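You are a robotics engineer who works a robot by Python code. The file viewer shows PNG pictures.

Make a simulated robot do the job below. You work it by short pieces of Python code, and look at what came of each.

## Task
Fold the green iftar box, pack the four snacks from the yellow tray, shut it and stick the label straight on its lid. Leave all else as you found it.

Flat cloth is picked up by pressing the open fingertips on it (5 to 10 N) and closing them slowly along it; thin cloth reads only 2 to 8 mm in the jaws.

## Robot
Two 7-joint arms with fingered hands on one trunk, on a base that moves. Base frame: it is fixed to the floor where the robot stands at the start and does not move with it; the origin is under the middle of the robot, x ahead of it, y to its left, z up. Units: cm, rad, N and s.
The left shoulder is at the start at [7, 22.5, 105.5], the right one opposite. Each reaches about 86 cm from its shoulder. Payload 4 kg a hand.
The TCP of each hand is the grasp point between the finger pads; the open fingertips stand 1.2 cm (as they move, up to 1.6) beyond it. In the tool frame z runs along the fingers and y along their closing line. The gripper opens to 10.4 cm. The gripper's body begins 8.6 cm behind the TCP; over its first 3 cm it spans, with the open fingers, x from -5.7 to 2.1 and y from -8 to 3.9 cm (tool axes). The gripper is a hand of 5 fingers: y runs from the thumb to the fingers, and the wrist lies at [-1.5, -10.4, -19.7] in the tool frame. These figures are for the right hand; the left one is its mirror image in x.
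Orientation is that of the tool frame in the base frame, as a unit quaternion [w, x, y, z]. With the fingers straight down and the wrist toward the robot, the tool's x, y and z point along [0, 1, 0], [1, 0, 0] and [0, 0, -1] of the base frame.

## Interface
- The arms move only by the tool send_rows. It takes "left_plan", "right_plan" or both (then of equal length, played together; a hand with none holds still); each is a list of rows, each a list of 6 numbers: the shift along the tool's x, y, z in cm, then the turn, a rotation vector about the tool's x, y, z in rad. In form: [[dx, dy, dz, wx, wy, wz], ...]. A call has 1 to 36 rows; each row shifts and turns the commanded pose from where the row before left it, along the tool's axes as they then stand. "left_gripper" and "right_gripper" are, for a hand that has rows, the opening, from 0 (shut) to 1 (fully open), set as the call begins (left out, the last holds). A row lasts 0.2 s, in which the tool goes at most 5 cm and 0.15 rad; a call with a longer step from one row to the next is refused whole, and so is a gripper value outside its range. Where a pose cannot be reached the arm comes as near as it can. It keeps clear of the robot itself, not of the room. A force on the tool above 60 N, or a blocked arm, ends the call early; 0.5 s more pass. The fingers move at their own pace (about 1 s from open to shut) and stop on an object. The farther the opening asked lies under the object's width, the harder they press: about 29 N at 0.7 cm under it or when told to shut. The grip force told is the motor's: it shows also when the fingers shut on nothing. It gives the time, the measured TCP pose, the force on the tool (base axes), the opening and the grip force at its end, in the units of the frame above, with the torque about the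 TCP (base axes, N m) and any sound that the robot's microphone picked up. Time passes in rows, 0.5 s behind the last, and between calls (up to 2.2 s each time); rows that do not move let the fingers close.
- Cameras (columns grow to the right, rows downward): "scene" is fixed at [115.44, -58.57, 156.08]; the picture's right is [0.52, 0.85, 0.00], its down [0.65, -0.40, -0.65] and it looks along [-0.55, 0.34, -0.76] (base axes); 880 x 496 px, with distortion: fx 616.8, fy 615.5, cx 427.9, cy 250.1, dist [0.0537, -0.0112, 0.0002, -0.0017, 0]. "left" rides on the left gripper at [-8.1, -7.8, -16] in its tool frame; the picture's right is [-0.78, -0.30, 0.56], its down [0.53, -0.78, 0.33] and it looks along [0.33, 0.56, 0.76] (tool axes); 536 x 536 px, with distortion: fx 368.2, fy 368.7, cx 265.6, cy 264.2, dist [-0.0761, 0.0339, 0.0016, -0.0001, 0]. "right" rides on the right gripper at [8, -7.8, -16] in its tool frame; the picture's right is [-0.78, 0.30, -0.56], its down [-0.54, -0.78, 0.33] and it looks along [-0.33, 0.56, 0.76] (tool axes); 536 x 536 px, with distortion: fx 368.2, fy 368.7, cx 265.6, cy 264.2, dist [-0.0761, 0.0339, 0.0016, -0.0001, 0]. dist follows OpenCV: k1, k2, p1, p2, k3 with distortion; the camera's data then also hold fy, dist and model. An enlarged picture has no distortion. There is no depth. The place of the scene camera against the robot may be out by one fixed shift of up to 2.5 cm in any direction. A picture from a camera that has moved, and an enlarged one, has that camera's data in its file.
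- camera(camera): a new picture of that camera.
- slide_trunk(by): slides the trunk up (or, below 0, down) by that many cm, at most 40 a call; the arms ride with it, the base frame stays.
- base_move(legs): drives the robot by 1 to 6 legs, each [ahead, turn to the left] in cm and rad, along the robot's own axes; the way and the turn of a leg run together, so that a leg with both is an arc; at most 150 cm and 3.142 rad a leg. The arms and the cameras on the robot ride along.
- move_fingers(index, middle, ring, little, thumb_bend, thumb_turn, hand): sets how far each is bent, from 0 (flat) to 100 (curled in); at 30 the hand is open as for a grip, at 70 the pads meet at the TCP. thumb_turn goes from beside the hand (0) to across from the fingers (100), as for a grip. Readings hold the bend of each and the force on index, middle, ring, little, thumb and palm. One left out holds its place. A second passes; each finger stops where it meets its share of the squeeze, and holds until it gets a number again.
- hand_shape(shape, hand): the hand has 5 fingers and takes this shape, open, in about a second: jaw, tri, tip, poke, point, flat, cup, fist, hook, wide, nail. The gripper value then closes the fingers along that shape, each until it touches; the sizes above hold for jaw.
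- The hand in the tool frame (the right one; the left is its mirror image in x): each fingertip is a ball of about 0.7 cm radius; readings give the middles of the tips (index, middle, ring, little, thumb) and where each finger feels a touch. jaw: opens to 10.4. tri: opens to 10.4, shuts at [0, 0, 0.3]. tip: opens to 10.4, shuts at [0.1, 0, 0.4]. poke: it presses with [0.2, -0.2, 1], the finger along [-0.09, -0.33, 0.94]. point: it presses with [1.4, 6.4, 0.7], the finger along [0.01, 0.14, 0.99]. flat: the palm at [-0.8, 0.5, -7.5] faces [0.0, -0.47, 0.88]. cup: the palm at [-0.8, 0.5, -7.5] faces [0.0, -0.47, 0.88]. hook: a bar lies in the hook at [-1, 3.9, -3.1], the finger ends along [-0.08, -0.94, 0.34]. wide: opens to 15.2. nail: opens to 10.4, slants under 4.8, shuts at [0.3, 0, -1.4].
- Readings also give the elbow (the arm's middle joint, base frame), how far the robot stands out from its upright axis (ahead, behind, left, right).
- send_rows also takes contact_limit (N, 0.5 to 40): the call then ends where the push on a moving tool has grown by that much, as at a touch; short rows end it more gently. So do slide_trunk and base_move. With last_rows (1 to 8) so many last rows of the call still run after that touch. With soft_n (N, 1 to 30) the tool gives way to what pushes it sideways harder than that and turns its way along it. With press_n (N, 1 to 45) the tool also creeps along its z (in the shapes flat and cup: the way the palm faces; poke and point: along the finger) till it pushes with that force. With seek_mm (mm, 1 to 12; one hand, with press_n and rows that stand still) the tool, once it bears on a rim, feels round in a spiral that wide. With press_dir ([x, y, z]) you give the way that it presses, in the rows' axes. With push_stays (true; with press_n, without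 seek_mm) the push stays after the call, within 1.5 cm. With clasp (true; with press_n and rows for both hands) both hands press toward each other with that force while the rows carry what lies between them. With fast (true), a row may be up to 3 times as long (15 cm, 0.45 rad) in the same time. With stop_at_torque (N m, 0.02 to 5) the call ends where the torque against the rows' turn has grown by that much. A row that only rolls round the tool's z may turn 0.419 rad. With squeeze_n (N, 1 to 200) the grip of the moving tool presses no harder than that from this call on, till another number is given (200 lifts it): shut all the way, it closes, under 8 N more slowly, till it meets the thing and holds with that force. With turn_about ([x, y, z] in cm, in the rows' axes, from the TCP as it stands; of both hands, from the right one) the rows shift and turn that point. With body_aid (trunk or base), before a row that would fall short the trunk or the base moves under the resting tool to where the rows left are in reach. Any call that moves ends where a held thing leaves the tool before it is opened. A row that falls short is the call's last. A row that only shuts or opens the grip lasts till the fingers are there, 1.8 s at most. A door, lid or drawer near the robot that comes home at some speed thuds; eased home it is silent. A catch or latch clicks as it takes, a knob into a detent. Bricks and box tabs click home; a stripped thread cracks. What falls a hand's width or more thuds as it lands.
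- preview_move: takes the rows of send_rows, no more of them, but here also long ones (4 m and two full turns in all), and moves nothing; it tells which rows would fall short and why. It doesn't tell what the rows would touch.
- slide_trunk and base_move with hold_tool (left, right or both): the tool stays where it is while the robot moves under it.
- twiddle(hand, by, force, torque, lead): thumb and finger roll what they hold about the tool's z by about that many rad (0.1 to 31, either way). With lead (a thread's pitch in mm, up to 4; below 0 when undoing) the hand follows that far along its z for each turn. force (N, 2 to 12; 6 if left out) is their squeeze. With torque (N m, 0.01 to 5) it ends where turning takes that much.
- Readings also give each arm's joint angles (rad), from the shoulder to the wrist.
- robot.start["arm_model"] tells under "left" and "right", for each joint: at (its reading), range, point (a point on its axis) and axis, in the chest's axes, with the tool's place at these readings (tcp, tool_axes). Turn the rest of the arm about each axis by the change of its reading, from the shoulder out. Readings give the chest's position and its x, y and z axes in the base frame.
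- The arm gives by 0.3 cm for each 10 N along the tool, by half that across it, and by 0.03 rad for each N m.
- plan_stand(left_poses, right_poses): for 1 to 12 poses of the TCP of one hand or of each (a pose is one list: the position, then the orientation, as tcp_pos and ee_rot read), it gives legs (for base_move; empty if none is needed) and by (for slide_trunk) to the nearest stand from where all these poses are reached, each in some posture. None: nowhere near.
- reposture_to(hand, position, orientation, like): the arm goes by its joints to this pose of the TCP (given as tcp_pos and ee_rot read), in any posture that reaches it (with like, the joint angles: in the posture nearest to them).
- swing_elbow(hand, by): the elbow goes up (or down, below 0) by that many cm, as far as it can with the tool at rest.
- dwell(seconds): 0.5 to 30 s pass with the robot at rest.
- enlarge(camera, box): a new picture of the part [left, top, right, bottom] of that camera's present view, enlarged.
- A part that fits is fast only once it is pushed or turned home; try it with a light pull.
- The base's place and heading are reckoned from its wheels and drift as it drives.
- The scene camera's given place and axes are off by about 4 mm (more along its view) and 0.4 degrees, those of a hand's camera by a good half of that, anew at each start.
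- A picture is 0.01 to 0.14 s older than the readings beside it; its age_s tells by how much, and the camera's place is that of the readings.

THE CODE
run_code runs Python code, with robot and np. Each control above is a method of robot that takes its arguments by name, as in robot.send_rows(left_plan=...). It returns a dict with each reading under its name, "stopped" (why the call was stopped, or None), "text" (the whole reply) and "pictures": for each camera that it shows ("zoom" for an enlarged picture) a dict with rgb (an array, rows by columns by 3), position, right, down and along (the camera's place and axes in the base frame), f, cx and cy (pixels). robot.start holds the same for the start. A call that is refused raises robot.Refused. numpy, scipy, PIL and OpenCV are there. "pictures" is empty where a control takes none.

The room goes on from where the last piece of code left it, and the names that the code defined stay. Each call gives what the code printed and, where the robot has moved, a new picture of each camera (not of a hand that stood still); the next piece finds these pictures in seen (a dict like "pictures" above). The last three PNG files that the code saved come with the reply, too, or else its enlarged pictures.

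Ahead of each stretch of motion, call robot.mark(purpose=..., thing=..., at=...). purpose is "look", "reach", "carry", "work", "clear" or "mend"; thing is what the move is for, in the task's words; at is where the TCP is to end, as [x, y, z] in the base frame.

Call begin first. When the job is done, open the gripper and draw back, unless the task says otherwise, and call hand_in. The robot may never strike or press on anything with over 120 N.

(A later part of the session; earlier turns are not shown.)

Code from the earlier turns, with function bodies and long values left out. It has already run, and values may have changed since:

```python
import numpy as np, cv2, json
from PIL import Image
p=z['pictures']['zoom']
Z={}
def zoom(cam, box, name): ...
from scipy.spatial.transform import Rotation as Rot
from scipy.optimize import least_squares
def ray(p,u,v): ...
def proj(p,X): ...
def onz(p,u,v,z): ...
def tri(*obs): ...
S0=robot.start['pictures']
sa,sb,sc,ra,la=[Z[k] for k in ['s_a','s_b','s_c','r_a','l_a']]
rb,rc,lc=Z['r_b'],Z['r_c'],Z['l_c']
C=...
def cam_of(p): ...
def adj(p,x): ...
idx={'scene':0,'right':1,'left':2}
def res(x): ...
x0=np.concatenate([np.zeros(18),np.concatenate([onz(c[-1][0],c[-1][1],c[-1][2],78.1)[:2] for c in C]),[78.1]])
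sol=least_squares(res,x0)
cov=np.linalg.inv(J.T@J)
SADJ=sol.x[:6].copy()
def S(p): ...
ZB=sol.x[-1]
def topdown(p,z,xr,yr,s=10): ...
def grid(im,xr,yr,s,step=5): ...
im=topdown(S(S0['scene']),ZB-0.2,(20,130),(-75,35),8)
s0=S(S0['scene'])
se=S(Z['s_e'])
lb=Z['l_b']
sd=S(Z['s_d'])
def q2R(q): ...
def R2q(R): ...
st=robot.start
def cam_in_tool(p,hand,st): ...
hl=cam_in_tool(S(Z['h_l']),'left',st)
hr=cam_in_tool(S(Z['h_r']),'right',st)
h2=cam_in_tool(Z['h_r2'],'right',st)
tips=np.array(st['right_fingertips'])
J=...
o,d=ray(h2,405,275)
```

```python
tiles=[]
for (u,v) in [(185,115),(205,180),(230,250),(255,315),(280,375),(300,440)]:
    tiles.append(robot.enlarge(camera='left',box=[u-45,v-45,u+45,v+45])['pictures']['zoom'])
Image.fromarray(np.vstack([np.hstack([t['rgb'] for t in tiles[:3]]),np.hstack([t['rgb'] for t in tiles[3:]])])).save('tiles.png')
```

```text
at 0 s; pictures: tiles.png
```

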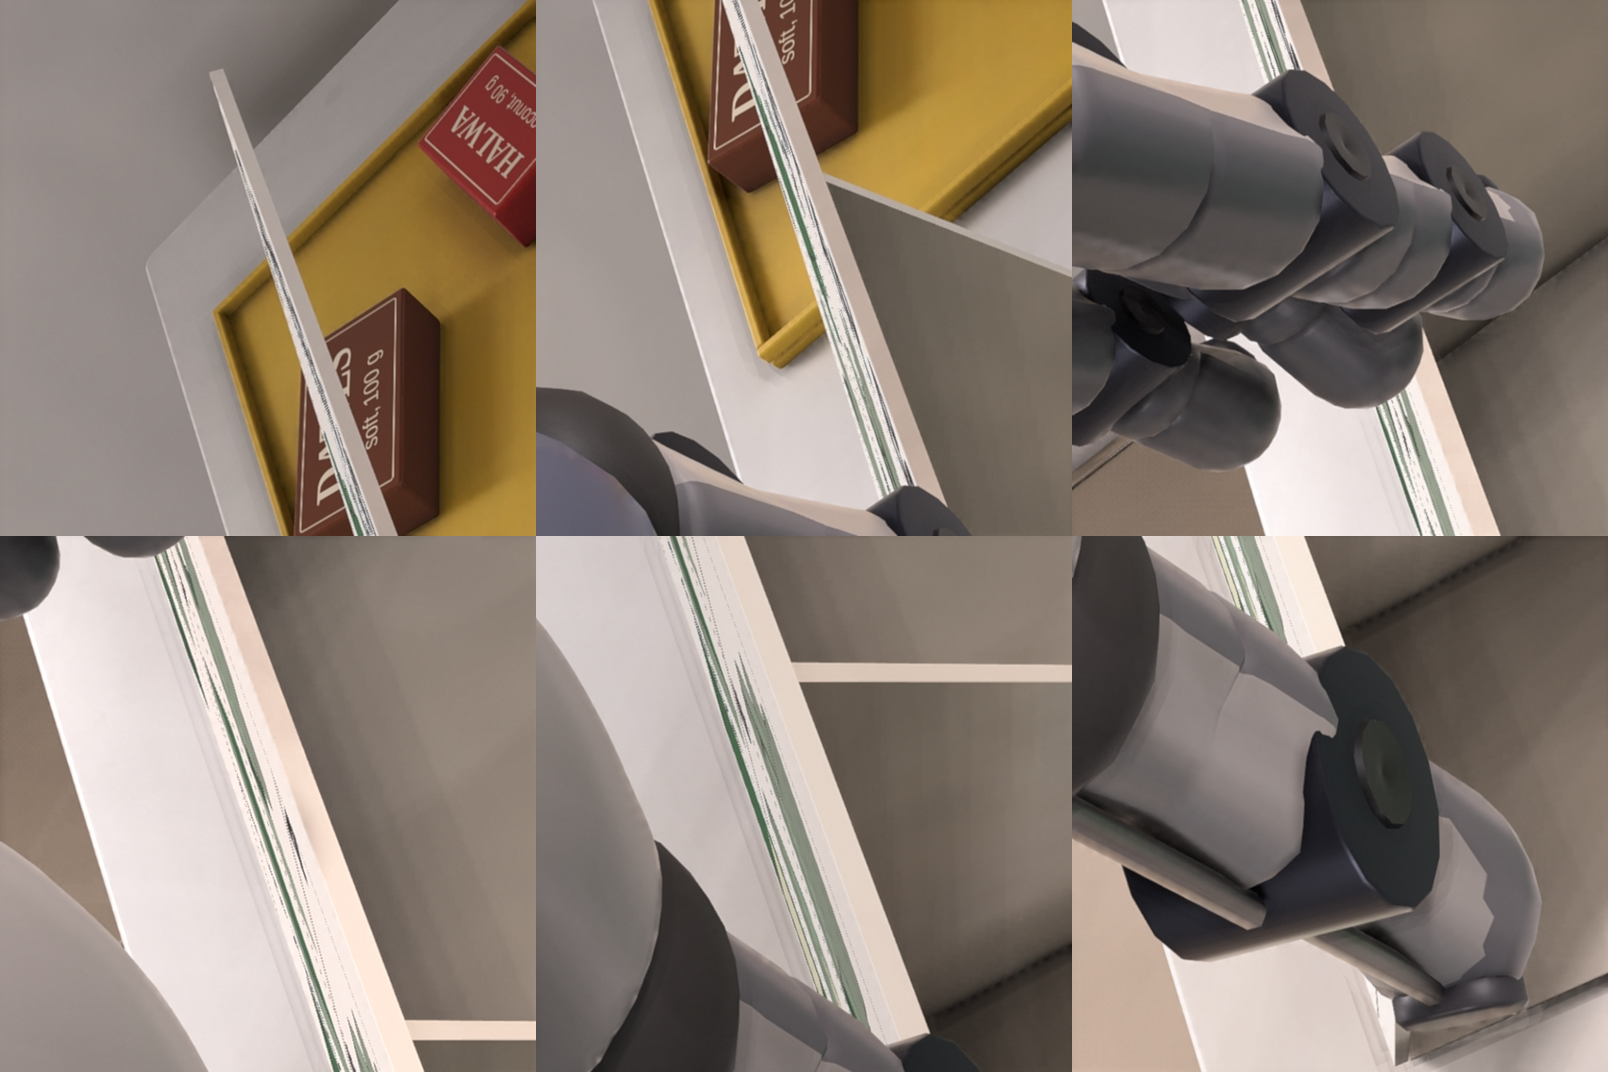

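```python
open('lib.py','w').write(r'''
import numpy as np, cv2
from PIL import Image
from scipy.spatial.transform import Rotation as Rot, Slerp
from scipy.optimize import least_squares
D=np.pi/180
R0=np.array([[0,1,0],[1,0,0],[0,0,-1.]]).T
def Rx(a): return Rot.from_rotvec([a*D,0,0]).as_matrix()
def Ry(a): return Rot.from_rotvec([0,a*D,0]).as_matrix()
def Rz(a): return Rot.from_rotvec([0,0,a*D]).as_matrix()
AX=np.array([0,0.6,0.8])
def ori(yaw=0,pitch=0,roll=0,lean=0):
    # pitch>0 raises fingers forward; roll about the hand's own long axis; lean about the horizontal pointing axis
    return Rz(yaw)@Rx(lean)@Ry(-pitch)@R0@Rot.from_rotvec(AX*roll*D).as_matrix()
def V(*a): return np.array(a,float)
# ---------- box model
A_,B_,H_=12.15,7.9,7.3
def T4(R=np.eye(3),t=(0,0,0)):
    M=np.eye(4); M[:3,:3]=R; M[:3,3]=t; return M
def box_panels(s):
    g=lambda k:s.get(k,0.)
    B=T4(Rz(s['yaw'])@Rx(g('rx'))@Ry(g('ry')),(s['x'],s['y'],s['z'])); P={}
    def child(M,org,phi,ang): return M@T4(Rz(phi)@Rx(ang),(org[0],org[1],0))
    # each child frame: x along hinge, y outward, z inner face
    P['base']=(B,[(-A_,-B_),(A_,-B_),(A_,B_),(-A_,B_)])
    F=child(B,(0,B_),0,g('front')); P['front']=(F,[(-11.95,0),(11.95,0),(11.95,H_),(-11.95,H_)])
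    K=child(B,(0,-B_),180,g('back')); P['back']=(K,[(-11.95,0),(11.95,0),(11.95,H_),(-11.95,H_)])
    ear=lambda m:[(m*0.25,0),(m*0.25,7.0),(m*0.6,7.5),(m*5.3,7.5),(m*6.6,5.1),(m*7.0,0)]
    P['eFP']=(child(F,(11.95,0),-90,g('eFP')),ear(-1)); P['eFN']=(child(F,(-11.95,0),90,g('eFN')),ear(1))
    P['eBN']=(child(K,(11.95,0),-90,g('eBN')),ear(-1)); P['eBP']=(child(K,(-11.95,0),90,g('eBP')),ear(1))
    for n,x,phi in (('P',A_,-90),('N',-A_,90)):
        O=child(B,(x,0),phi,g('o'+n)); P['o'+n]=(O,[(-7.95,0),(7.95,0),(7.95,7.5),(-7.95,7.5)])
        T=child(O,(0,7.5),0,g('t'+n)); P['t'+n]=(T,[(-7.65,0),(7.65,0),(7.65,0.65),(-7.65,0.65)])
        I=child(T,(0,0.65),0,g('i'+n)); P['i'+n]=(I,[(-7.65,0),(7.65,0),(7.35,7.1),(-7.35,7.1)])
    L=child(K,(0,H_),0,g('lid')); P['lid']=(L,[(-11.2,0),(11.2,0),(11.2,15.4),(-11.2,15.4)])
    P['tuck']=(child(L,(0,15.4),0,g('tuck')),[(-10.65,0),(10.65,0),(10.65,4.6),(10.1,6.0),(8.8,6.7),(-8.8,6.7),(-10.1,6.0),(-10.65,4.6)])
    df=lambda m:[(m*0.3,0),(m*0.7,1.2),(m*1.9,2.7),(m*4.0,4.7),(m*6.6,6.35),(m*12.4,6.35),(m*14.6,0)]
    P['dN']=(child(L,(11.2,0),-90,g('dN')),df(-1)); P['dP']=(child(L,(-11.2,0),90,g('dP')),df(1))
    return P
def pw(M,x,y,z=0): return (M@np.array([x,y,z,1.]))[:3]
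def poly3(Mp): return np.array([pw(Mp[0],x,y) for x,y in Mp[1]])
def dist_poly(Mp,X):
    M,poly=Mp; L=(X-M[:3,3])@M[:3,:3]; p=np.array(poly,float); q=np.roll(p,-1,0); e=q-p
    d=L[:,None,:2]-p[None]; t=np.clip((d*e).sum(2)/(e*e).sum(1),0,1); de=np.linalg.norm(d-t[...,None]*e,axis=2).min(1)
    cr=e[None,:,0]*d[...,1]-e[None,:,1]*d[...,0]; ins=(cr>=0).all(1)|(cr<=0).all(1)
    return np.hypot(np.where(ins,0,de),L[:,2])
def dist_box(c,h,X,yaw=0):
    q=np.abs((X-np.array(c))@Rz(yaw))-np.array(h); return np.linalg.norm(np.maximum(q,0),axis=1)+np.minimum(q.max(1),0)
# ---------- hand model (right hand; left mirrored in x)
MCP=np.array([[1.3,3.0,-7.7],[-0.9,3.4,-7.9],[-3.0,2.9,-8.0],[-4.8,2.3,-8.3]]); FL=[8.8,9.7,9.5,7.5]
JAW=np.array([[0.58,5.85,0.33],[-1.13,5.9,0.4],[-2.8,6,0],[-4.3,5.7,-1.9],[0,-5.95,0.2]])
SHUT=np.array([[0.6,0.7,0.4],[-1.1,0.7,0.4],[-2.7,0.8,0],[-4.2,1,-1.2],[0,-0.8,0.3]])
def jaw(g): return SHUT+(JAW-SHUT)*g
def hand_spheres(tips,hand):
    S=[]
    def seg(n,a,b,r0,r1):
        k=max(2,int(np.linalg.norm(b-a)/0.6)+1)
        for t in np.linspace(0,1,k): S.append((n,a+(b-a)*t,r0+(r1-r0)*t))
    for i,n in enumerate(['index','middle','ring','little']):
        m=MCP[i]; t=tips[i]; v=t-m; l=np.linalg.norm(v); u=v/l; nr=np.array([0,u[2],-u[1]]); nr/=np.linalg.norm(nr)
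        h=0.42*np.sqrt(max(FL[i]**2-l*l,0))
        p=m+v*0.5*min(1,l/FL[i])+nr*h; d=m+v*0.84+nr*h*0.6
        seg(n,m,p,1.0,0.95); seg(n,p,d,0.95,0.85); seg(n,d,t-(t-d)*0.4,0.8,0.7); S.append((n+'_tip',t,0.7))
    c=V(1,-2.6,-9.2); t=tips[4]; v=t-c; l=np.linalg.norm(v); u=v/l; nr=np.array([0,-u[2],u[1]]); h=0.42*np.sqrt(max(10.05**2-l*l,0))
    p=c+v*0.46+nr*h; d=c+v*0.79+nr*h*0.7
    seg('thumb',c,p,1.6,1.15); seg('thumb',p,d,1.0,0.9); seg('thumb',d,t-(t-d)*0.4,0.85,0.75); S.append(('thumb_tip',t,0.75))
    w=V(-1.5,-10.4,-19.7); f=w+AX*7.5
    for i in range(4): seg('palm',MCP[i]-AX*1.0,f+V((MCP[i][0]+1.6)*0.4,0,0),1.4,2.2)
    seg('palm',c,f+V(1,0,0),1.7,2.3)
    seg('wrist',f-AX*2,w,3.4,4.3)
    S.append(('cam',V(8,-7.8,-16)-V(-0.33,0.56,0.76)*1.2,2.6)); seg('cam',V(8,-8.5,-17),w+AX*4,1.2,1.2)
    N=[s[0] for s in S]; X=np.array([s[1] for s in S]); r=np.array([s[2] for s in S])
    if hand=='left': X=X*[-1,1,1]
    return N,X,r
def mir(v,hand): return np.array(v,float)*([-1,1,1] if hand=='left' else 1)
# ---------- paths
def rows_from(p0,R0_,poses):
    rows=[];p,R=np.array(p0,float),R0_
    for q,Q in poses:
        rows.append([float(v) for v in np.r_[R.T@(q-p),Rot.from_matrix(R.T@Q).as_rotvec()]]); p,R=q,Q
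    return rows
def dense(way,n=24,smooth=True):
    P=np.array([w[0] for w in way],float); Rr=Rot.from_matrix(np.array([w[1] for w in way]))
    t=np.linspace(0,len(way)-1,(len(way)-1)*n+1)
    if smooth and len(way)>2:
        from scipy.interpolate import PchipInterpolator
        X=PchipInterpolator(np.arange(len(way)),P)(t)
    else: X=np.stack([np.interp(t,np.arange(len(way)),P[:,k]) for k in range(3)],1)
    return X,Slerp(np.arange(len(way)),Rr)(t),t
def resample(way,step=3.5,turn=0.12,n=None,smooth=True,ease=True,ret_t=False):
    X,Rr,t=dense(way,smooth=smooth)
    c=np.maximum(np.linalg.norm(np.diff(X,axis=0),axis=1)/step,(Rr[:-1].inv()*Rr[1:]).magnitude()/turn)+1e-9
    s=np.r_[0,np.cumsum(c)]
    m=int(np.ceil(s[-1]-1e-6)); 
    if n is None: n=max(1,m+(1 if ease and m>2 else 0))
    w=np.ones(n)
    if ease and n>3: w[0]=w[-1]=0.5
    u=np.cumsum(w)/w.sum()*s[-1]; tt=np.interp(u,s,t)
    Q=Slerp(t,Rr)(np.clip(tt,0,t[-1])).as_matrix()
    out=[(np.array([np.interp(a,t,X[:,k]) for k in range(3)]),Q[i]) for i,a in enumerate(tt)]
    return (out,tt) if ret_t else out
''')
exec(open('lib.py').read())
AM=robot.start['arm_model']
def fk(hand,q):
    m=AM[hand]; R=np.eye(3); t=np.zeros(3); pts=[]
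    for i in range(7):
        a=np.array(m['axis'][i]); a/=np.linalg.norm(a); p=np.array(m['point'][i]); pts.append(R@p+t)
        Ri=Rot.from_rotvec(a*(q[i]-m['at'][i])).as_matrix()
        t=t+R@(p-Ri@p); R=R@Ri
    return R@np.array(m['tcp'])+t, R@np.array(m['tool_axes']).T, np.array(pts)
def ik(hand,p,R,q0,chest=(0,0,105.5),head=0,w=0.05):
    Rc=Rz(head); pl=Rc.T@(np.array(p)-np.array(chest)); Rl=Rc.T@R; rg=np.array(AM[hand]['range']); q0=np.clip(q0,rg[:,0]+1e-3,rg[:,1]-1e-3)
    def f(q):
        a,B,_=fk(hand,q); return np.r_[a-pl,20*Rot.from_matrix(B@Rl.T).as_rotvec(),w*(q-q0)]
    s=least_squares(f,q0,bounds=(rg[:,0],rg[:,1]),xtol=1e-4,ftol=1e-5)
    a,B,pts=fk(hand,s.x)
    return s.x, np.linalg.norm(s.fun[:6]), pts@Rc.T+np.array(chest)
# label block
print('block bottom',[onz(sd,*uv,77.85) for uv in [(250,250),(341,419),(585,376)]])
for z in (85,86,87): print(z,[onz(sd,*uv,z) for uv in [(262,113),(359,281),(572,243)]])
L0=S0['left']
print('tri',tri((sd,359,281),(L0,422,509)),tri((sd,341,419),(L0,410,505)))
print('table near edge',[onz(S(sa),*uv,77.85) for uv in [(0,113),(270,2)]],[onz(sd,*uv,77.85) for uv in [(0,205),(345,67)]])
print('table right edge',[onz(S(sb),*uv,77.85) for uv in [(150,335),(258,495)]],[onz(S0['right'],*uv,77.85) for uv in [(66,424),(160,243),(300,5),(0,406),(55,425)]])
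ys=onz(s0,375,148,0); print('col',ray(s0,352,150),ray(s0,400,135))
```

```text
block bottom [array([38.36,  3.39, 77.85]), array([49.46,  0.17, 77.85]), array([52.61, 10.6 , 77.85])]
85 [array([38.23,  3.37, 85.  ]), array([49.33,  0.2 , 85.  ]), array([51.85,  8.96, 85.  ])]
86 [array([39.33,  2.49, 86.  ]), array([50.28, -0.65, 86.  ]), array([52.76,  7.99, 86.  ])]
87 [array([40.43,  1.6 , 87.  ]), array([51.22, -1.49, 87.  ]), array([53.66,  7.03, 87.  ])]
tri (array([50.07, -1.44, 86.05]), [0.76, 0.76]) (array([49.37,  0.93, 77.57]), [0.53, 0.53])
table near edge [array([ 30.94, -39.19,  77.85]), array([ 30.4 , -24.39,  77.85])] [array([29.89, -4.37, 77.85]), array([29.43, 15.19, 77.85])]
table right edge [array([ 80.33, -43.06,  77.85]), array([ 88.47, -42.77,  77.85])] [array([ 31.35, -43.95,  77.85]), array([ 50.21, -42.98,  77.85]), array([117.32, -41.29,  77.85]), array([ 30.74, -39.01,  77.85]), array([ 30.99, -43.24,  77.85])]
col (array([116.23, -59.5 , 155.92]), array([-0.71,  0.28, -0.64])) (array([116.23, -59.5 , 155.92]), array([-0.69,  0.36, -0.63]))
at 0 s; pictures: none, as the robot has not moved
```

```python
ST=dict(robot.start); LAST={}
def pose(hand): return np.array(ST[hand+'_tcp_pos'],float), q2R(ST[hand+'_ee_rot'])
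def upd(r,show=True):
    global LAST
    LAST=r
    for k,v in r.items():
        if k not in('pictures','text'): ST[k]=v
    if show: rep(r)
    return r
def ypr(R):
    e=Rot.from_matrix(R@R0.T).as_euler('ZXY',degrees=True); return np.array([e[0],-e[2],e[1]])
def rep(r):
    print('t',r.get('t'),'stopped:',r.get('stopped'))
    for h in('left','right'):
        if h+'_tcp_pos' in r:
            print(' ',h,r[h+'_tcp_pos'],'yaw/pitch/lean',ypr(q2R(r[h+'_ee_rot'])).round(1),'F',r.get(h+'_force'),'w',r.get(h+'_gripper_width'),'ff',r.get(h+'_finger forces'),'elb',r.get(h+'_elbow'))
    known=('t:','left_','right_','trunk travel','robot x','stands out','chest ')
    ex=[l for l in r.get('text','').split('\n') if l.strip() and (not l.startswith(known) or 'touch' in l or 'mean' in l)]
    if ex: print('  >>',' | '.join(ex))
def plan(left=None,right=None,step=3.5,turn=0.12,n=None,smooth=True,ease=True):
    W={h:[pose(h)]+list(w) for h,w in(('left',left),('right',right)) if w is not None}
    if n is None: n=max(len(resample(w,step,turn,None,smooth,ease)) for w in W.values())
    return {h+'_plan':rows_from(*pose(h),resample(w,step,turn,n,smooth,ease)) for h,w in W.items()}
def prev(pl):
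    r=robot.preview_move(**pl); print('preview:',r['text'][:700]); return r
robot_home={h:pose(h) for h in('left','right')}
pl=plan(left=[(V(49,6,111.5),ori(0,8))],right=[(V(56,-34,90),ori(0)),(V(65.8,-27.4,81),ori(0))])
print(len(pl['left_plan'])); prev(pl)
```

```text
13
preview: every row is in reach
left fingertips at the last pose, as now bent (base frame): [[54.7, 5.3, 112.1], [54.8, 7.0, 112.0], [54.9, 8.7, 112.4], [54.3, 10.2, 114.2], [43.1, 5.9, 110.5]]
right fingertips at the last pose, as now bent (base frame): [[71.5, -26.7, 80.7], [71.6, -28.4, 80.6], [71.6, -30.1, 81.0], [71.4, -31.6, 82.9], [59.8, -27.3, 80.8]]
at 0 s; pictures: scene
```

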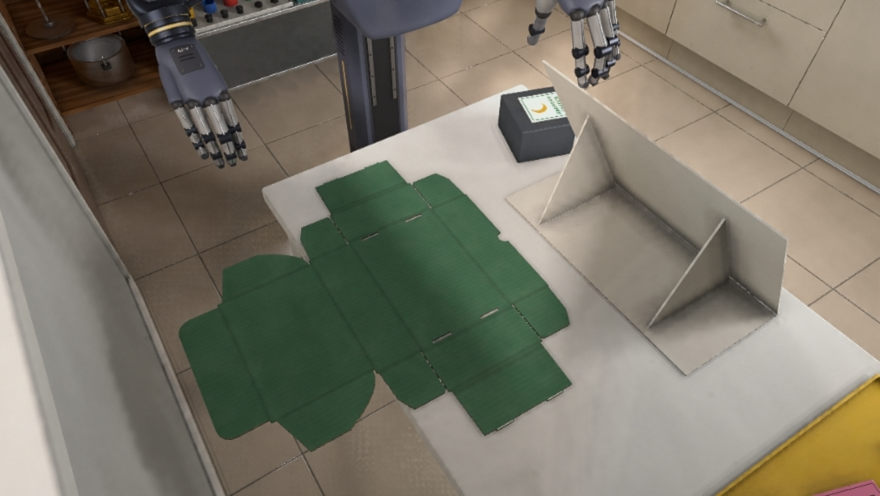

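```python
robot.mark(purpose='reach',thing='green iftar box',at=[65.8,-27.4,81])
r=upd(robot.send_rows(**pl))
print(r['text'])
p=robot.camera(camera='left')['pictures']['left']
sg=np.array([[55.5,-2.7,104.5],[97.6,-2.1,104.5],[97.6,12.9,78.2],[55.5,12.2,78.2]])
uv=proj(p,sg); print(uv)
lo=np.clip(uv.min(0)-12,0,536); hi=np.clip(uv.max(0)+12,0,536)
```

```text
t 3.1 stopped: None
  left [48.99, 5.85, 111.34] yaw/pitch/lean [0.3 7.9 0.1] F [-0.6, 0.8, 0.0] w 10.37 ff [0.0, 0.1, 0.0, 0.0, 0.0, 0.0] elb [35.86, 34.91, 115.55]
  right [65.86, -27.23, 81.03] yaw/pitch/lean [-0.1 -0.1  0.1] F [-0.4, -0.2, -0.2] w 10.38 ff [0.1, 0.0, 0.0, 0.0, 0.0, 0.0] elb [32.07, -40.92, 117.19]
  >> left joints allow a turn about the tool's z of: [2.793, -2.094] | right joints allow a turn about the tool's z of: [0.349, -0.175]
t: 3.1
left_tcp_pos: [48.99, 5.85, 111.34]
left_ee_rot: [0.048, 0.704, 0.707, 0.05]
left_force: [-0.6, 0.8, 0.0]
left_ft_torque: [0.01, 0.01, 0.02]
left_gripper_width: 10.37
left_finger_force: 0.0
left_shape: jaw
left_bend: [30.0, 30.0, 30.0, 30.0, 30.0, 97.0]
left_finger forces: [0.0, 0.1, 0.0, 0.0, 0.0, 0.0]
left_fingertips: [[-0.62, 5.83, 0.35], [1.17, 5.92, 0.39], [2.78, 6.04, 0.01], [4.33, 5.68, -1.91], [-0.05, -5.93, 0.23]]
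left_joint angles: [1.883, 0.445, -1.114, 1.899, 1.22, -1.92, 1.295]
left_elbow: [35.86, 34.91, 115.55]
right_tcp_pos: [65.86, -27.23, 81.03]
right_ee_rot: [-0.001, 0.708, 0.707, 0.0]
right_force: [-0.4, -0.2, -0.2]
right_ft_torque: [0.0, -0.01, 0.02]
right_gripper_width: 10.38
right_finger_force: 0.0
right_shape: jaw
right_bend: [30.0, 30.0, 30.0, 30.0, 30.0, 97.0]
right_finger forces: [0.1, 0.0, 0.0, 0.0, 0.0, 0.0]
right_fingertips: [[0.53, 5.81, 0.29], [-1.11, 5.86, 0.42], [-2.83, 5.92, 0.01], [-4.31, 5.72, -1.86], [0.04, -5.92, 0.2]]
right_joint angles: [-1.063, 2.529, 0.578, 1.525, 1.421, -0.499, 1.065]
right_elbow: [32.07, -40.92, 117.19]
left joints allow a turn about the tool's z of: [2.793, -2.094]
right joints allow a turn about the tool's z of: [0.349, -0.175]
trunk travel left (down, up): [-55.0, 39.0]
robot x, y, heading: [0.02, -0.07, -0.006]
stands out: [73.5, 27.0, 42.2, 48.6]
chest position: [0.01, -0.05, 105.35]
chest axes: [[1.0, 0.0, -0.0001], [0.0, 1.0, 0.0002], [0.0001, -0.0002, 1.0]]
[[408.16 224.61]
 [269.45  41.73]
 [288.24 198.98]
 [372.15 390.38]]
at 3 s; pictures: scene, right, left
```

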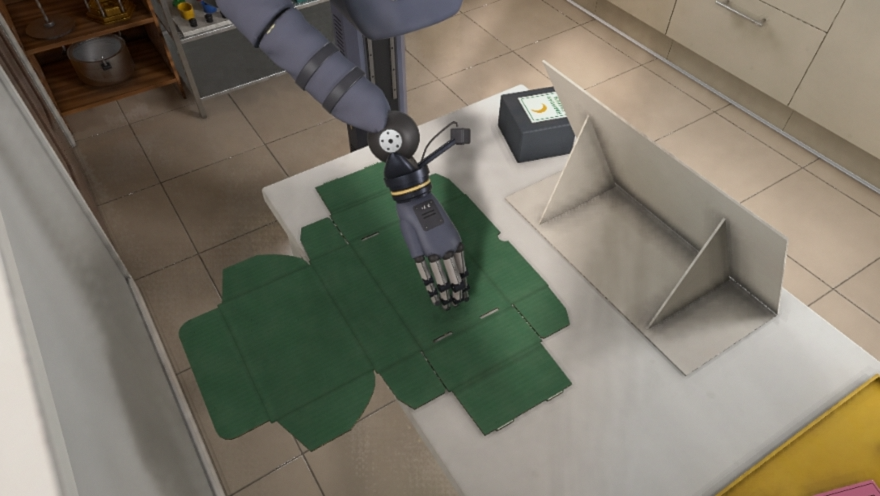

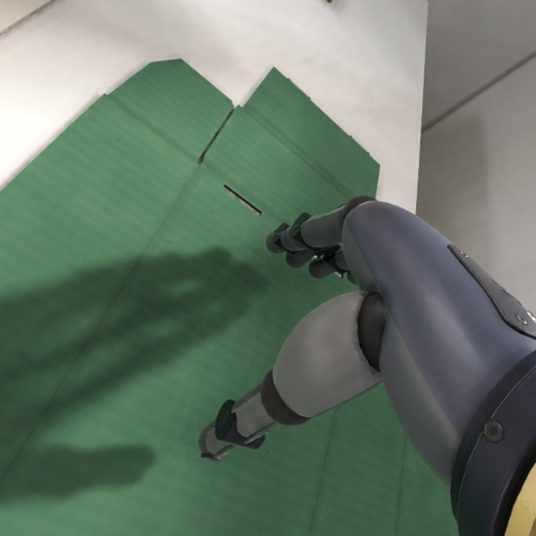

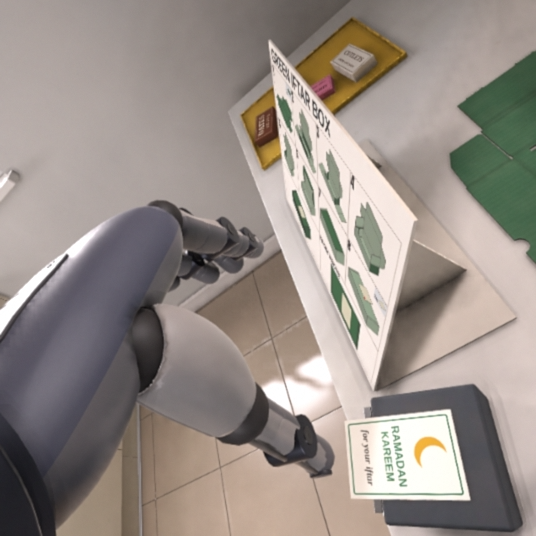

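```python
L1=seen['left']; R1=seen['right']
tiles=[]
for (u,v) in [(290,85),(300,155),(310,220),(360,170),(375,235),(345,285),(385,300),(365,350)]:
    tiles.append(robot.enlarge(camera='left',box=[u-52,v-52,u+52,v+52])['pictures']['zoom'])
quad=np.float32([[268,40],[414,218],[374,389],[284,197]])  # far top, near top, near bottom, far bottom
def norm_xy(p,uv):
    out=[]
    for u,v in uv:
        o,d=ray(p,u,v); out.append([d@p['right']/(d@p['along']),d@p['down']/(d@p['along'])])
    return np.float32(out)
W,Hh=1260,900
Hm=cv2.getPerspectiveTransform(np.float32([[0,0],[W,0],[W,Hh],[0,Hh]]),norm_xy(L1,quad))
g=np.stack(np.meshgrid(np.arange(W),np.arange(Hh)),-1).reshape(-1,1,2).astype(np.float32)
n=cv2.perspectiveTransform(g,Hm).reshape(Hh,W,2)
acc=np.zeros((Hh,W,3)); wt=np.zeros((Hh,W,1))+1e-6
for t in tiles:
    u=n[...,0]*t['f']+t['cx']; v=n[...,1]*t['f']+t['cy']
    w=np.clip(np.minimum(np.minimum(u,535-u),np.minimum(v,535-v)),0,60)[...,None]
    acc+=cv2.remap(t['rgb'],u.astype(np.float32),v.astype(np.float32),cv2.INTER_CUBIC)*w; wt+=w
Image.fromarray(np.uint8(np.clip(acc/wt,0,255))).save('sign.png')
zoom('left',[335,365,536,536],'l_label')
zoom('left',[235,5,415,185],'l_tray')
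```

```text
l_label (536, 536, 3) 931.3 -176.9 -184.8
l_tray (536, 536, 3) 1036.2 93.5 759.5
at 3 s; pictures: sign.png, l_label.png, l_tray.png
```

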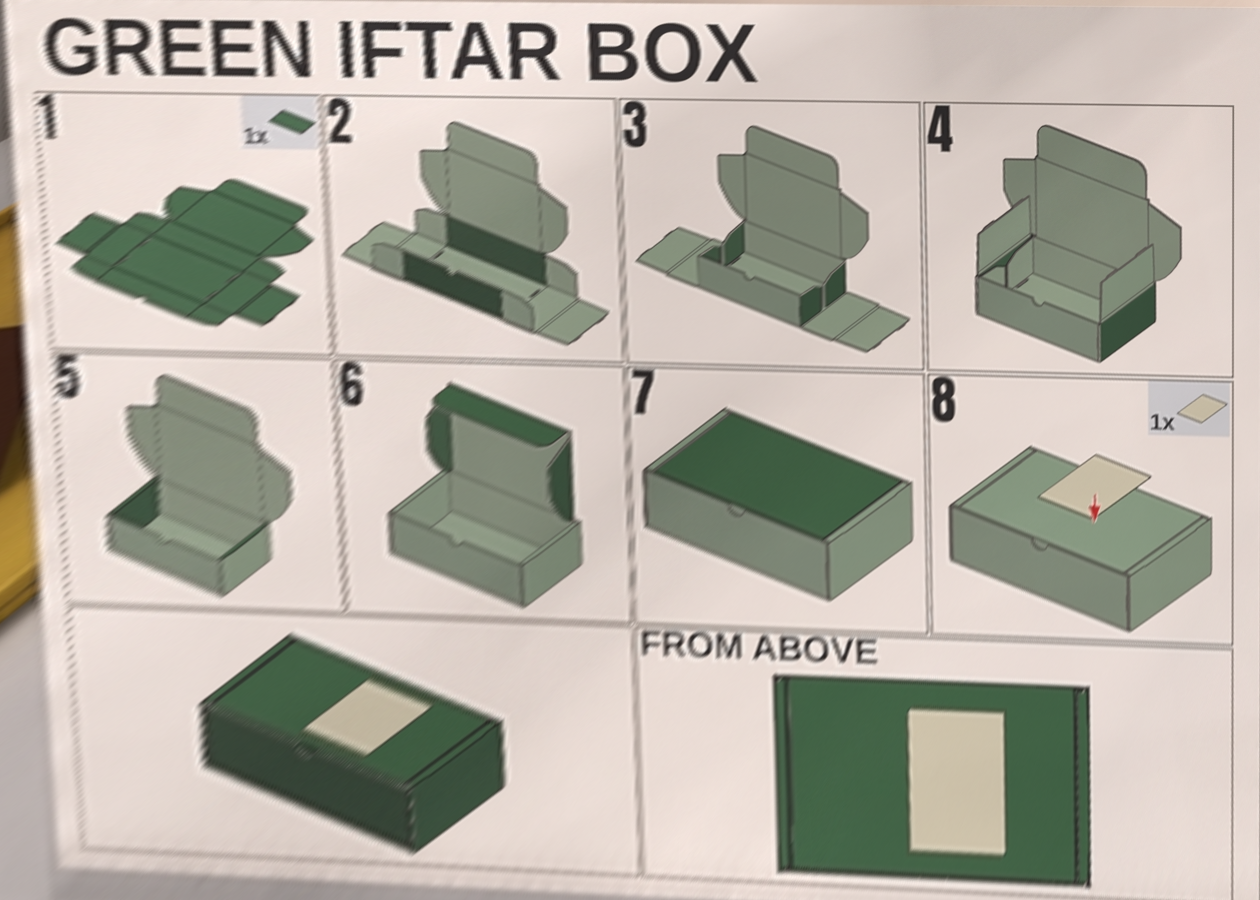

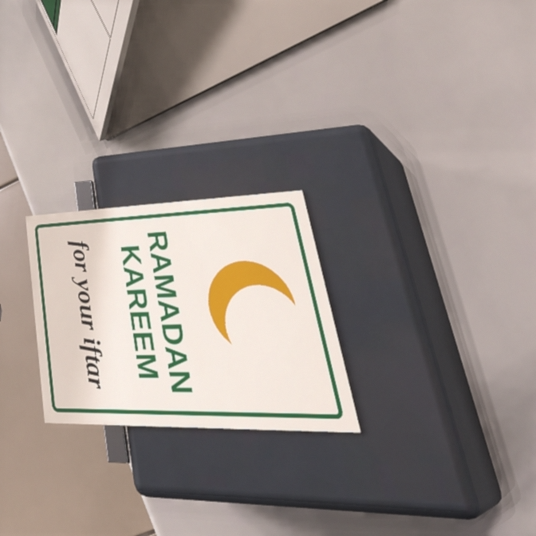

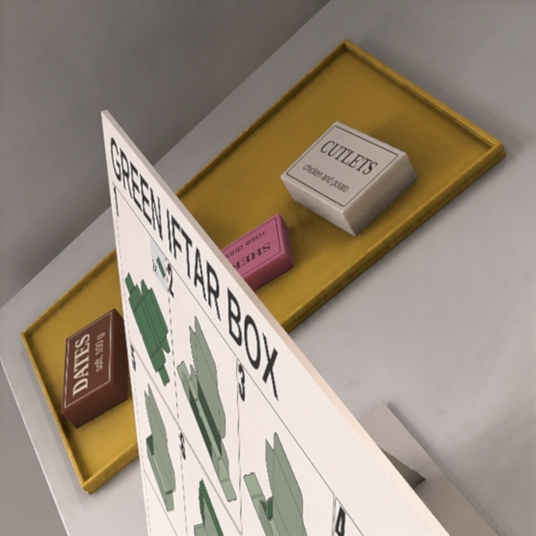

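```python
robot.mark(purpose='reach',thing='green iftar box',at=[65.8,-27.3,79.2])
r=upd(robot.send_rows(right_plan=[[0,0,0.5,0,0,0]]*6,contact_limit=3))
print(r['right_fingertips'], r['right_bend'])
r=upd(robot.send_rows(right_plan=[[0,0,0,0,0,0]]*3,press_n=9,push_stays=True))
print(r['text'])
```

```text
t 4.6 stopped: stopped in row 5 (right hand): the force on the tool changed by as much as was asked; the commanded pose now lies on the row's line, as far along as the tool got
  left [49.01, 5.85, 111.33] yaw/pitch/lean [0.3 7.9 0.1] F [0.8, -0.2, 0.2] w 10.37 ff [0.0, 0.1, 0.0, 0.0, 0.1, 0.1] elb [35.86, 34.91, 115.55]
  right [65.73, -27.38, 79.41] yaw/pitch/lean [0.  0.1 0.1] F [-0.6, -0.1, -0.1] w 10.38 ff [0.0, 0.1, 0.1, 0.1, 0.0, 0.1] elb [32.57, -40.7, 116.46]
  >> right joints allow a turn about the tool's z of: [0.349, -0.175] | stopped in row 5 (right hand): the force on the tool changed by as much as was asked; the commanded pose now lies on the row's line, as far along as the tool got
[[0.53, 5.81, 0.29], [-1.11, 5.86, 0.42], [-2.83, 5.92, 0.01], [-4.31, 5.72, -1.86], [0.04, -5.92, 0.2]] [30.0, 30.0, 30.0, 30.0, 30.0, 97.0]
t 5.5 stopped: None
  left [48.92, 5.92, 111.4] yaw/pitch/lean [0.3 8.1 0.1] F [0.2, -0.2, 0.2] w 10.37 ff [0.0, 0.1, 0.0, 0.0, 0.0, 0.0] elb [35.86, 34.91, 115.55]
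  right [65.77, -27.35, 79.37] yaw/pitch/lean [-0.   0.7 -0.1] F [-1.2, 0.2, 6.6] w 10.32 ff [0.0, 6.3, 0.1, 0.0, 0.2, 0.1] elb [32.42, -40.42, 116.58]
  >> left_mean force: [-0.08, -0.01, -0.03] | right_mean force: [-0.99, -0.11, 4.79] | right_touch: [-, [-0.99, 6.08, 1.18], -, -, -] | right joints allow a turn about the tool's z of: [0.349, -0.175]
t: 5.5
left_tcp_pos: [48.92, 5.92, 111.4]
left_ee_rot: [0.049, 0.704, 0.707, 0.051]
left_force: [0.2, -0.2, 0.2]
left_mean force: [-0.08, -0.01, -0.03]
left_ft_torque: [0.02, 0.01, 0.01]
left_gripper_width: 10.37
left_finger_force: 0.1
left_shape: jaw
left_bend: [30.0, 30.0, 30.0, 30.0, 30.0, 97.0]
left_finger forces: [0.0, 0.1, 0.0, 0.0, 0.0, 0.0]
left_fingertips: [[-0.62, 5.83, 0.35], [1.17, 5.92, 0.39], [2.78, 6.04, 0.01], [4.33, 5.68, -1.91], [-0.05, -5.93, 0.23]]
left_joint angles: [1.881, 0.443, -1.114, 1.899, 1.218, -1.92, 1.293]
left_elbow: [35.86, 34.91, 115.55]
right_tcp_pos: [65.77, -27.35, 79.37]
right_ee_rot: [0.005, 0.707, 0.707, 0.004]
right_force: [-1.2, 0.2, 6.6]
right_mean force: [-0.99, -0.11, 4.79]
right_still pressing with: 9
right_ft_torque: [-0.06, -0.4, -0.03]
right_gripper_width: 10.32
right_finger_force: 0.1
right_shape: jaw
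right_bend: [30.0, 30.0, 30.0, 30.0, 30.0, 97.0]
right_finger forces: [0.0, 6.3, 0.1, 0.0, 0.2, 0.1]
right_fingertips: [[0.53, 5.81, 0.29], [-1.1, 5.84, 0.27], [-2.83, 5.92, 0.01], [-4.31, 5.72, -1.86], [0.04, -5.92, 0.2]]
right_touch: [-, [-0.99, 6.08, 1.18], -, -, -]
right_joint angles: [-1.098, 2.531, 0.567, 1.529, 1.316, -0.469, 1.161]
right_elbow: [32.42, -40.42, 116.58]
right joints allow a turn about the tool's z of: [0.349, -0.175]
trunk travel left (down, up): [-54.9, 39.1]
robot x, y, heading: [0.02, -0.07, -0.006]
stands out: [73.4, 27.0, 42.3, 48.4]
chest position: [-0.05, 0.04, 105.41]
chest axes: [[1.0, -0.0001, 0.0009], [0.0001, 1.0, -0.0003], [-0.0009, 0.0003, 1.0]]
at 5 s; pictures: scene, right
```

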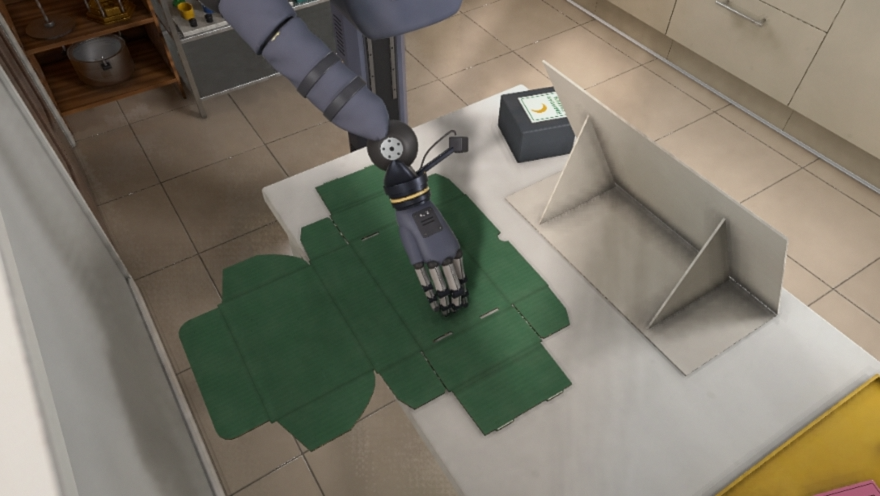

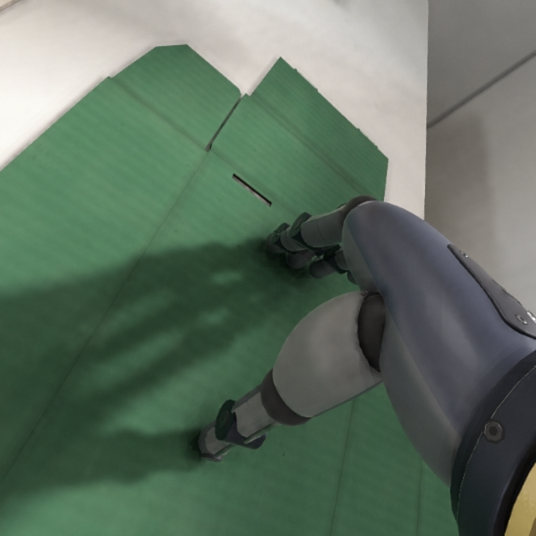

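```python
ZB=78.25
robot.mark(purpose='carry',thing='green iftar box',at=[62.5,-24,79.3])
p,R=pose('right')
rows=rows_from(p,R,[(p+V(-3.3,3.4,0)*t,ori(0,0.7-1.8*min(1,t*3))) for t in (0.0,0.1,0.3,0.55,0.8,1.0,1.0)])
r=upd(robot.send_rows(right_plan=rows,press_n=11,push_stays=True))
def overlay(p,s,col=(255,60,60),im=None,keys=None):
    im=np.ascontiguousarray(p['rgb'].copy() if im is None else im)
    for k,Mp in box_panels(s).items():
        if keys and k not in keys: continue
        P=poly3(Mp); Q=np.vstack([np.linspace(a,b,8,endpoint=False) for a,b in zip(P,np.roll(P,-1,0))])
        if ((Q-p['position'])@p['along']).min()<2: continue
        uv=np.clip(proj(p,Q),-3000,3000)
        cv2.polylines(im,[np.int32(np.round(uv*16))],True,col,1,cv2.LINE_AA,4)
    return im
def szoom(box): return S(robot.enlarge(camera='scene',box=box)['pictures']['zoom'])
def save(im,n): Image.fromarray(im).save(n+'.png')
B=dict(x=60.0,y=-24.8,z=78.1,yaw=-0.2)
save(overlay(szoom([160,120,600,460]),B),'ov')
```

```text
t 7.4 stopped: None
  left [48.93, 5.93, 111.39] yaw/pitch/lean [0.3 8.1 0.1] F [0.0, -1.0, -0.4] w 10.37 ff [0.1, 0.1, 0.1, 0.0, 0.0, 0.1] elb [35.86, 34.91, 115.55]
  right [62.85, -24.16, 79.41] yaw/pitch/lean [-0.   0.2 -0.1] F [4.4, -2.3, 11.2] w 9.95 ff [0.0, 11.2, 0.0, 0.1, 0.0, 0.0] elb [32.34, -40.11, 117.51]
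  >> right_touch: [-, [-0.84, 6.4, 1.11], -, -, -] | right joints allow a turn about the tool's z of: [0.349, -0.175]
at 7 s; pictures: scene, right, ov.png
```

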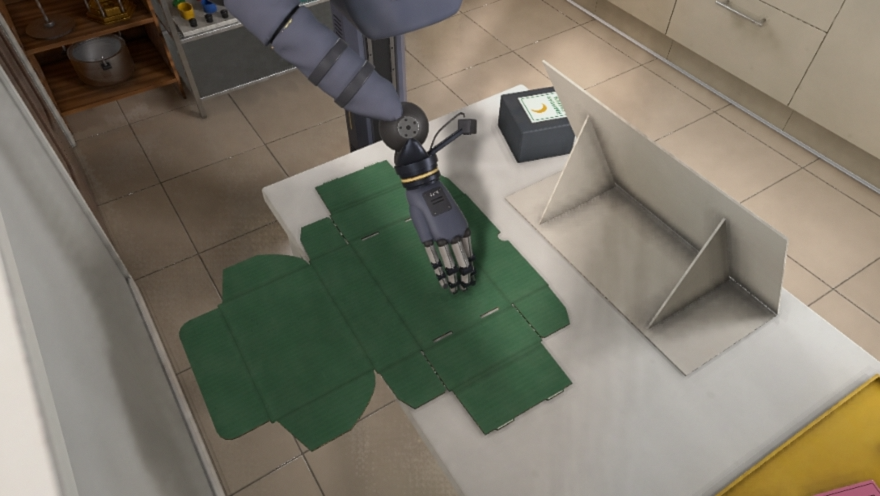

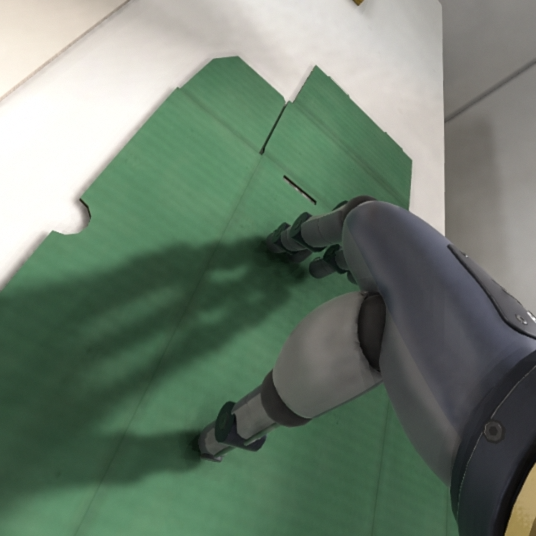

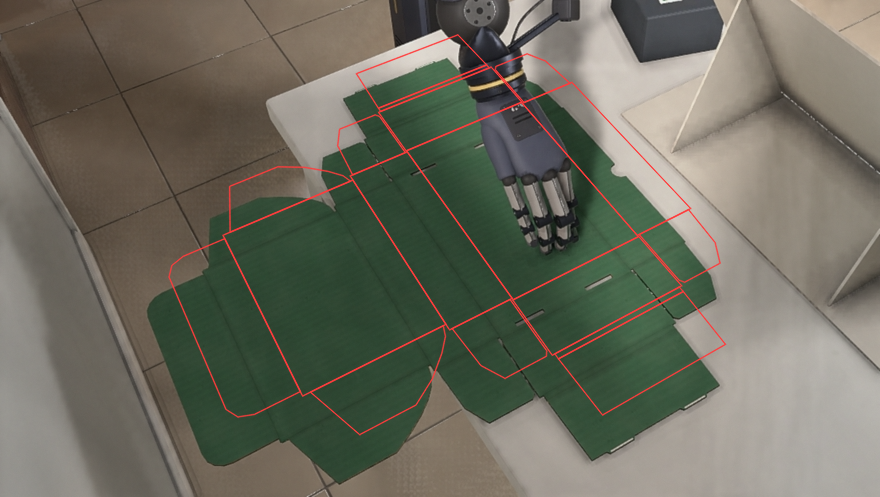

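```python
robot.mark(purpose='mend',thing='green iftar box',at=[65.0,-28.3,78.0])
p,R=pose('right')
r=upd(robot.send_rows(right_plan=rows_from(p,R,[(p+V(0,0,0.9),ori(0)),(V(64,-26.3,80.3),ori(0)),(V(65,-28.3,79.8),ori(0))])),False)
r=upd(robot.hand_shape(shape='wide',hand='right'))
print(r['right_fingertips'], r['right_bend'])
```

```text
t 9.4 stopped: None
  left [48.87, 5.86, 111.36] yaw/pitch/lean [0.3 7.9 0.1] F [-0.5, -0.1, -0.3] w 10.37 ff [0.0, 0.1, 0.0, 0.0, 0.0, 0.0] elb [35.97, 34.89, 115.75]
  right [64.57, -28.13, 78.81] yaw/pitch/lean [ 0.2 -1.9  0. ] F [0.6, -0.3, -0.1] w 14.95 ff [0.0, 0.1, 0.1, 0.0, 0.1, 0.0] elb [31.83, -41.77, 115.66]
[[0.59, 8.29, -1.39], [-1.01, 8.25, -1.22], [-2.79, 8.13, -1.56], [-4.5, 7.54, -3.53], [-0.1, -8.33, -1.4]] [14.0, 16.0, 15.0, 3.0, 0.0, 100.0]
at 9 s; pictures: scene, right
```

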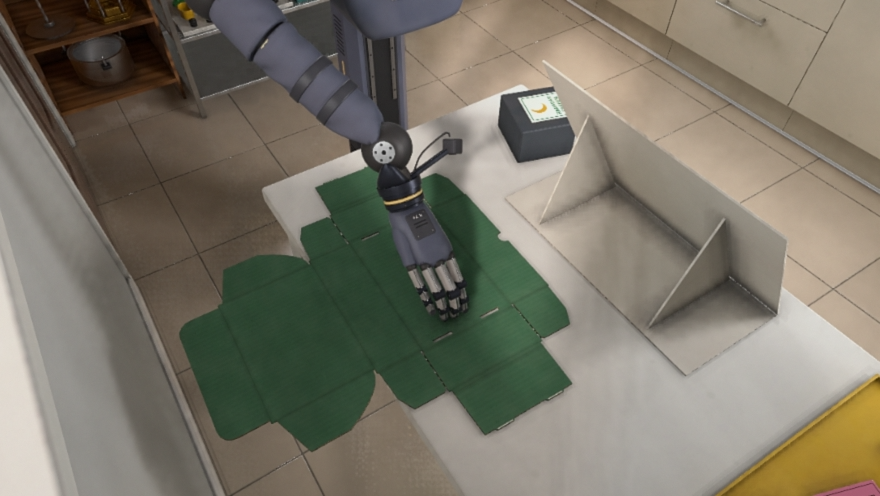

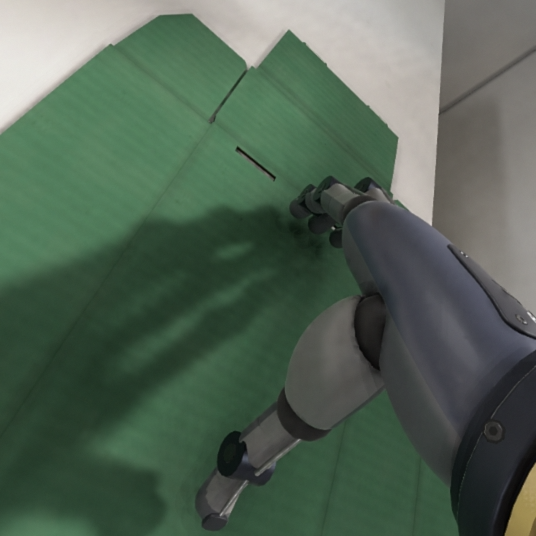

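```python
import re
def cmd_pose(hand):
    r=robot.preview_move(**{hand+'_plan':[[0,0,0,0,0,0]]})
    m=re.search(hand+r' fingertips at the last pose.*?: (\[\[.*?\]\])',r['text']); Q=np.array(json.loads(m.group(1)))
    P=np.array(ST[hand+'_fingertips']); p0,R0m=pose(hand)
    def f(x): return np.r_[((P@(Rot.from_rotvec(x[3:]).as_matrix()@R0m).T+p0+x[:3])-Q).ravel()/0.03,x[3:]/0.02]
    x=least_squares(f,np.zeros(6)).x
    return p0+x[:3],Rot.from_rotvec(x[3:]).as_matrix()@R0m
robot.mark(purpose='carry',thing='green iftar box',at=[61.3,-25,77.7])
p,R=pose('right')
r=upd(robot.send_rows(right_plan=rows_from(p,R,[(V(65,-28.3,78.0),ori(0,-0.6)),(V(65,-28.3,77.55),ori(0,-0.6)),(V(65,-28.3,77.55),ori(0,-0.6))])))
p,R=V(65,-28.3,77.55),ori(0,-0.6)
rows=rows_from(p,R,[(p+V(-3.3,3.4,0)*t,R) for t in (0,0.0,0.1,0.3,0.55,0.8,1.0,1.0)])
r=upd(robot.send_rows(right_plan=rows,press_n=8,push_stays=True))
c=cmd_pose('right'); print(c[0],ypr(c[1]))
save(overlay(szoom([160,120,600,460]),B),'ov')
```

```text
t 10.2 stopped: None
  left [48.97, 5.82, 111.39] yaw/pitch/lean [0.3 7.9 0.1] F [-0.1, 1.1, 0.9] w 10.37 ff [0.1, 0.1, 0.0, 0.1, 0.0, 0.0] elb [35.85, 34.99, 115.81]
  right [65.09, -28.25, 77.58] yaw/pitch/lean [ 0.2 -0.6  0.2] F [-0.5, 0.0, 2.0] w 15.16 ff [0.0, 1.8, 0.0, 0.1, 0.0, 0.1] elb [32.14, -41.76, 115.02]
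  >> right_touch: [-, [-1.13, 8.89, -0.61], -, -, -] | right joints allow a turn about the tool's z of: [0.349, -0.175]
t 12.3 stopped: None
  left [48.94, 5.81, 111.39] yaw/pitch/lean [0.3 8.1 0.1] F [0.4, -0.3, 0.8] w 10.37 ff [0.1, 0.1, 0.0, 0.1, 0.0, 0.0] elb [35.93, 35.27, 115.34]
  right [62.08, -24.91, 77.41] yaw/pitch/lean [-0.2  0.4 -0.1] F [1.9, -2.7, 9.0] w 15.19 ff [0.0, 6.4, 0.0, 0.0, 1.9, 0.1] elb [31.91, -42.22, 115.43]
  >> right_touch: [-, [-0.96, 8.89, -0.78], -, -, [0.04, -8.32, -0.88]] | right joints allow a turn about the tool's z of: [0.349, -0.175]
[ 61.79 -24.9   77.01] [-0.16 -1.02 -0.28]
at 12 s; pictures: scene, right, ov.png
```

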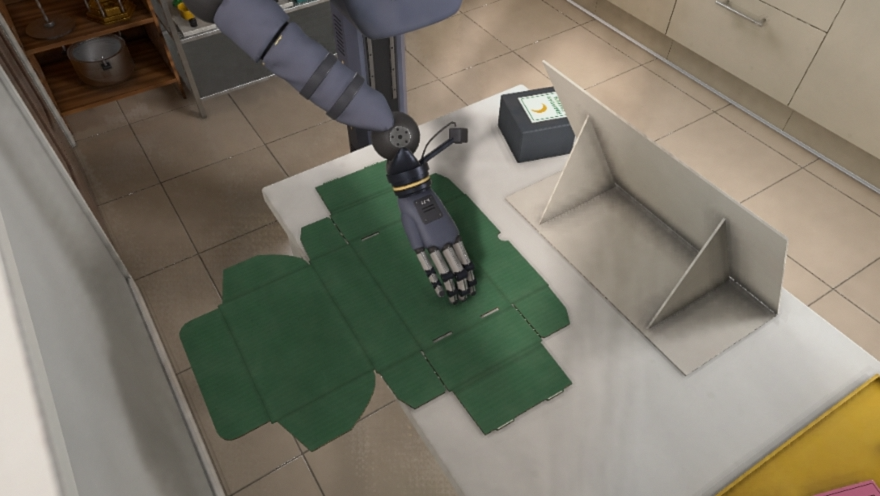

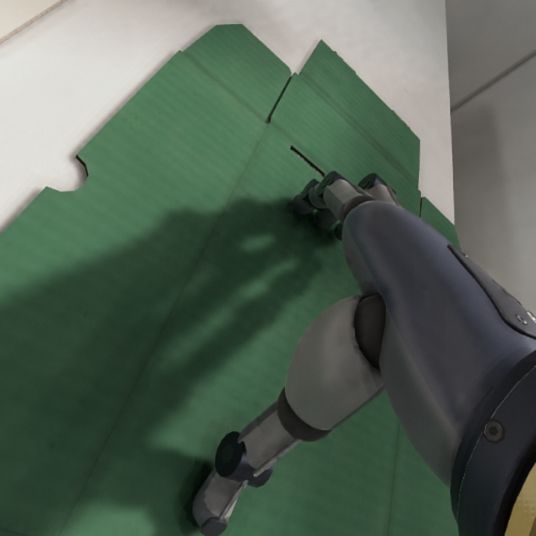

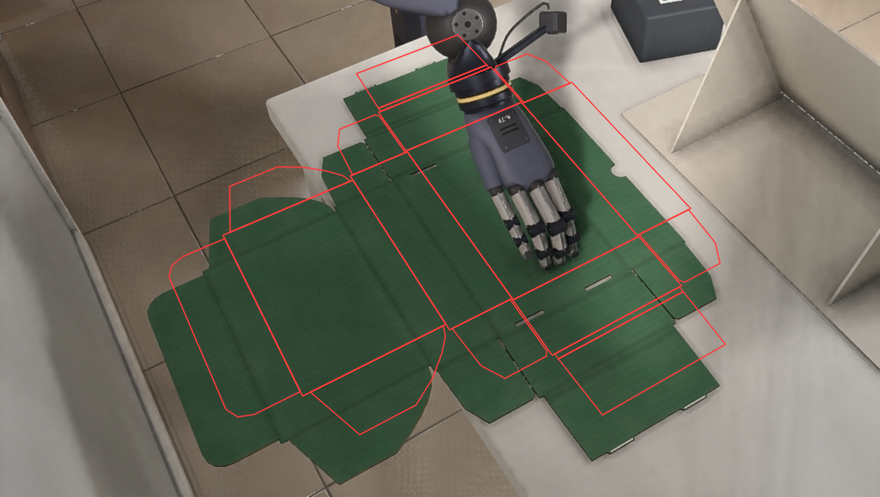

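```python
robot.mark(purpose='mend',thing='green iftar box',at=[58.8,-24.9,78.0])
p,R=c
th=V(0,-8.33,-1.0); tw=p+R@th
def about(tw,th,R): return (tw-R@th,R)
ps=[about(tw+V(0,0,0.1),th,ori(0,2)),about(tw+V(0,0,0.1),th,ori(0,5)),about(tw+V(0,0,0.1),th,ori(0,5))]
ps+=[about(tw+V(-3*t,0,0.1),th,ori(0,5)) for t in(0.15,0.4,0.7,1,1)]
r=upd(robot.send_rows(right_plan=rows_from(p,R,ps),press_n=6,push_stays=True))
save(overlay(szoom([160,120,600,460]),dict(x=63.3,y=-28.22,z=78.1,yaw=-0.2)),'ov')
```

```text
t 14.1 stopped: None
  left [48.96, 5.85, 111.38] yaw/pitch/lean [0.3 7.9 0.1] F [0.0, -0.2, -0.1] w 10.37 ff [0.0, 0.0, 0.0, 0.1, 0.0, 0.0] elb [35.81, 35.04, 115.51]
  right [59.0, -24.72, 78.0] yaw/pitch/lean [0.3 4.3 0.6] F [1.9, 0.5, 7.2] w 15.19 ff [0.1, 0.1, 0.1, 0.1, 7.9, 0.0] elb [29.5, -45.07, 114.77]
  >> right_touch: [-, -, -, -, [0.11, -8.4, -0.98]] | right joints allow a turn about the tool's z of: [0.698, -0.698]
at 14 s; pictures: scene, right, ov.png
```

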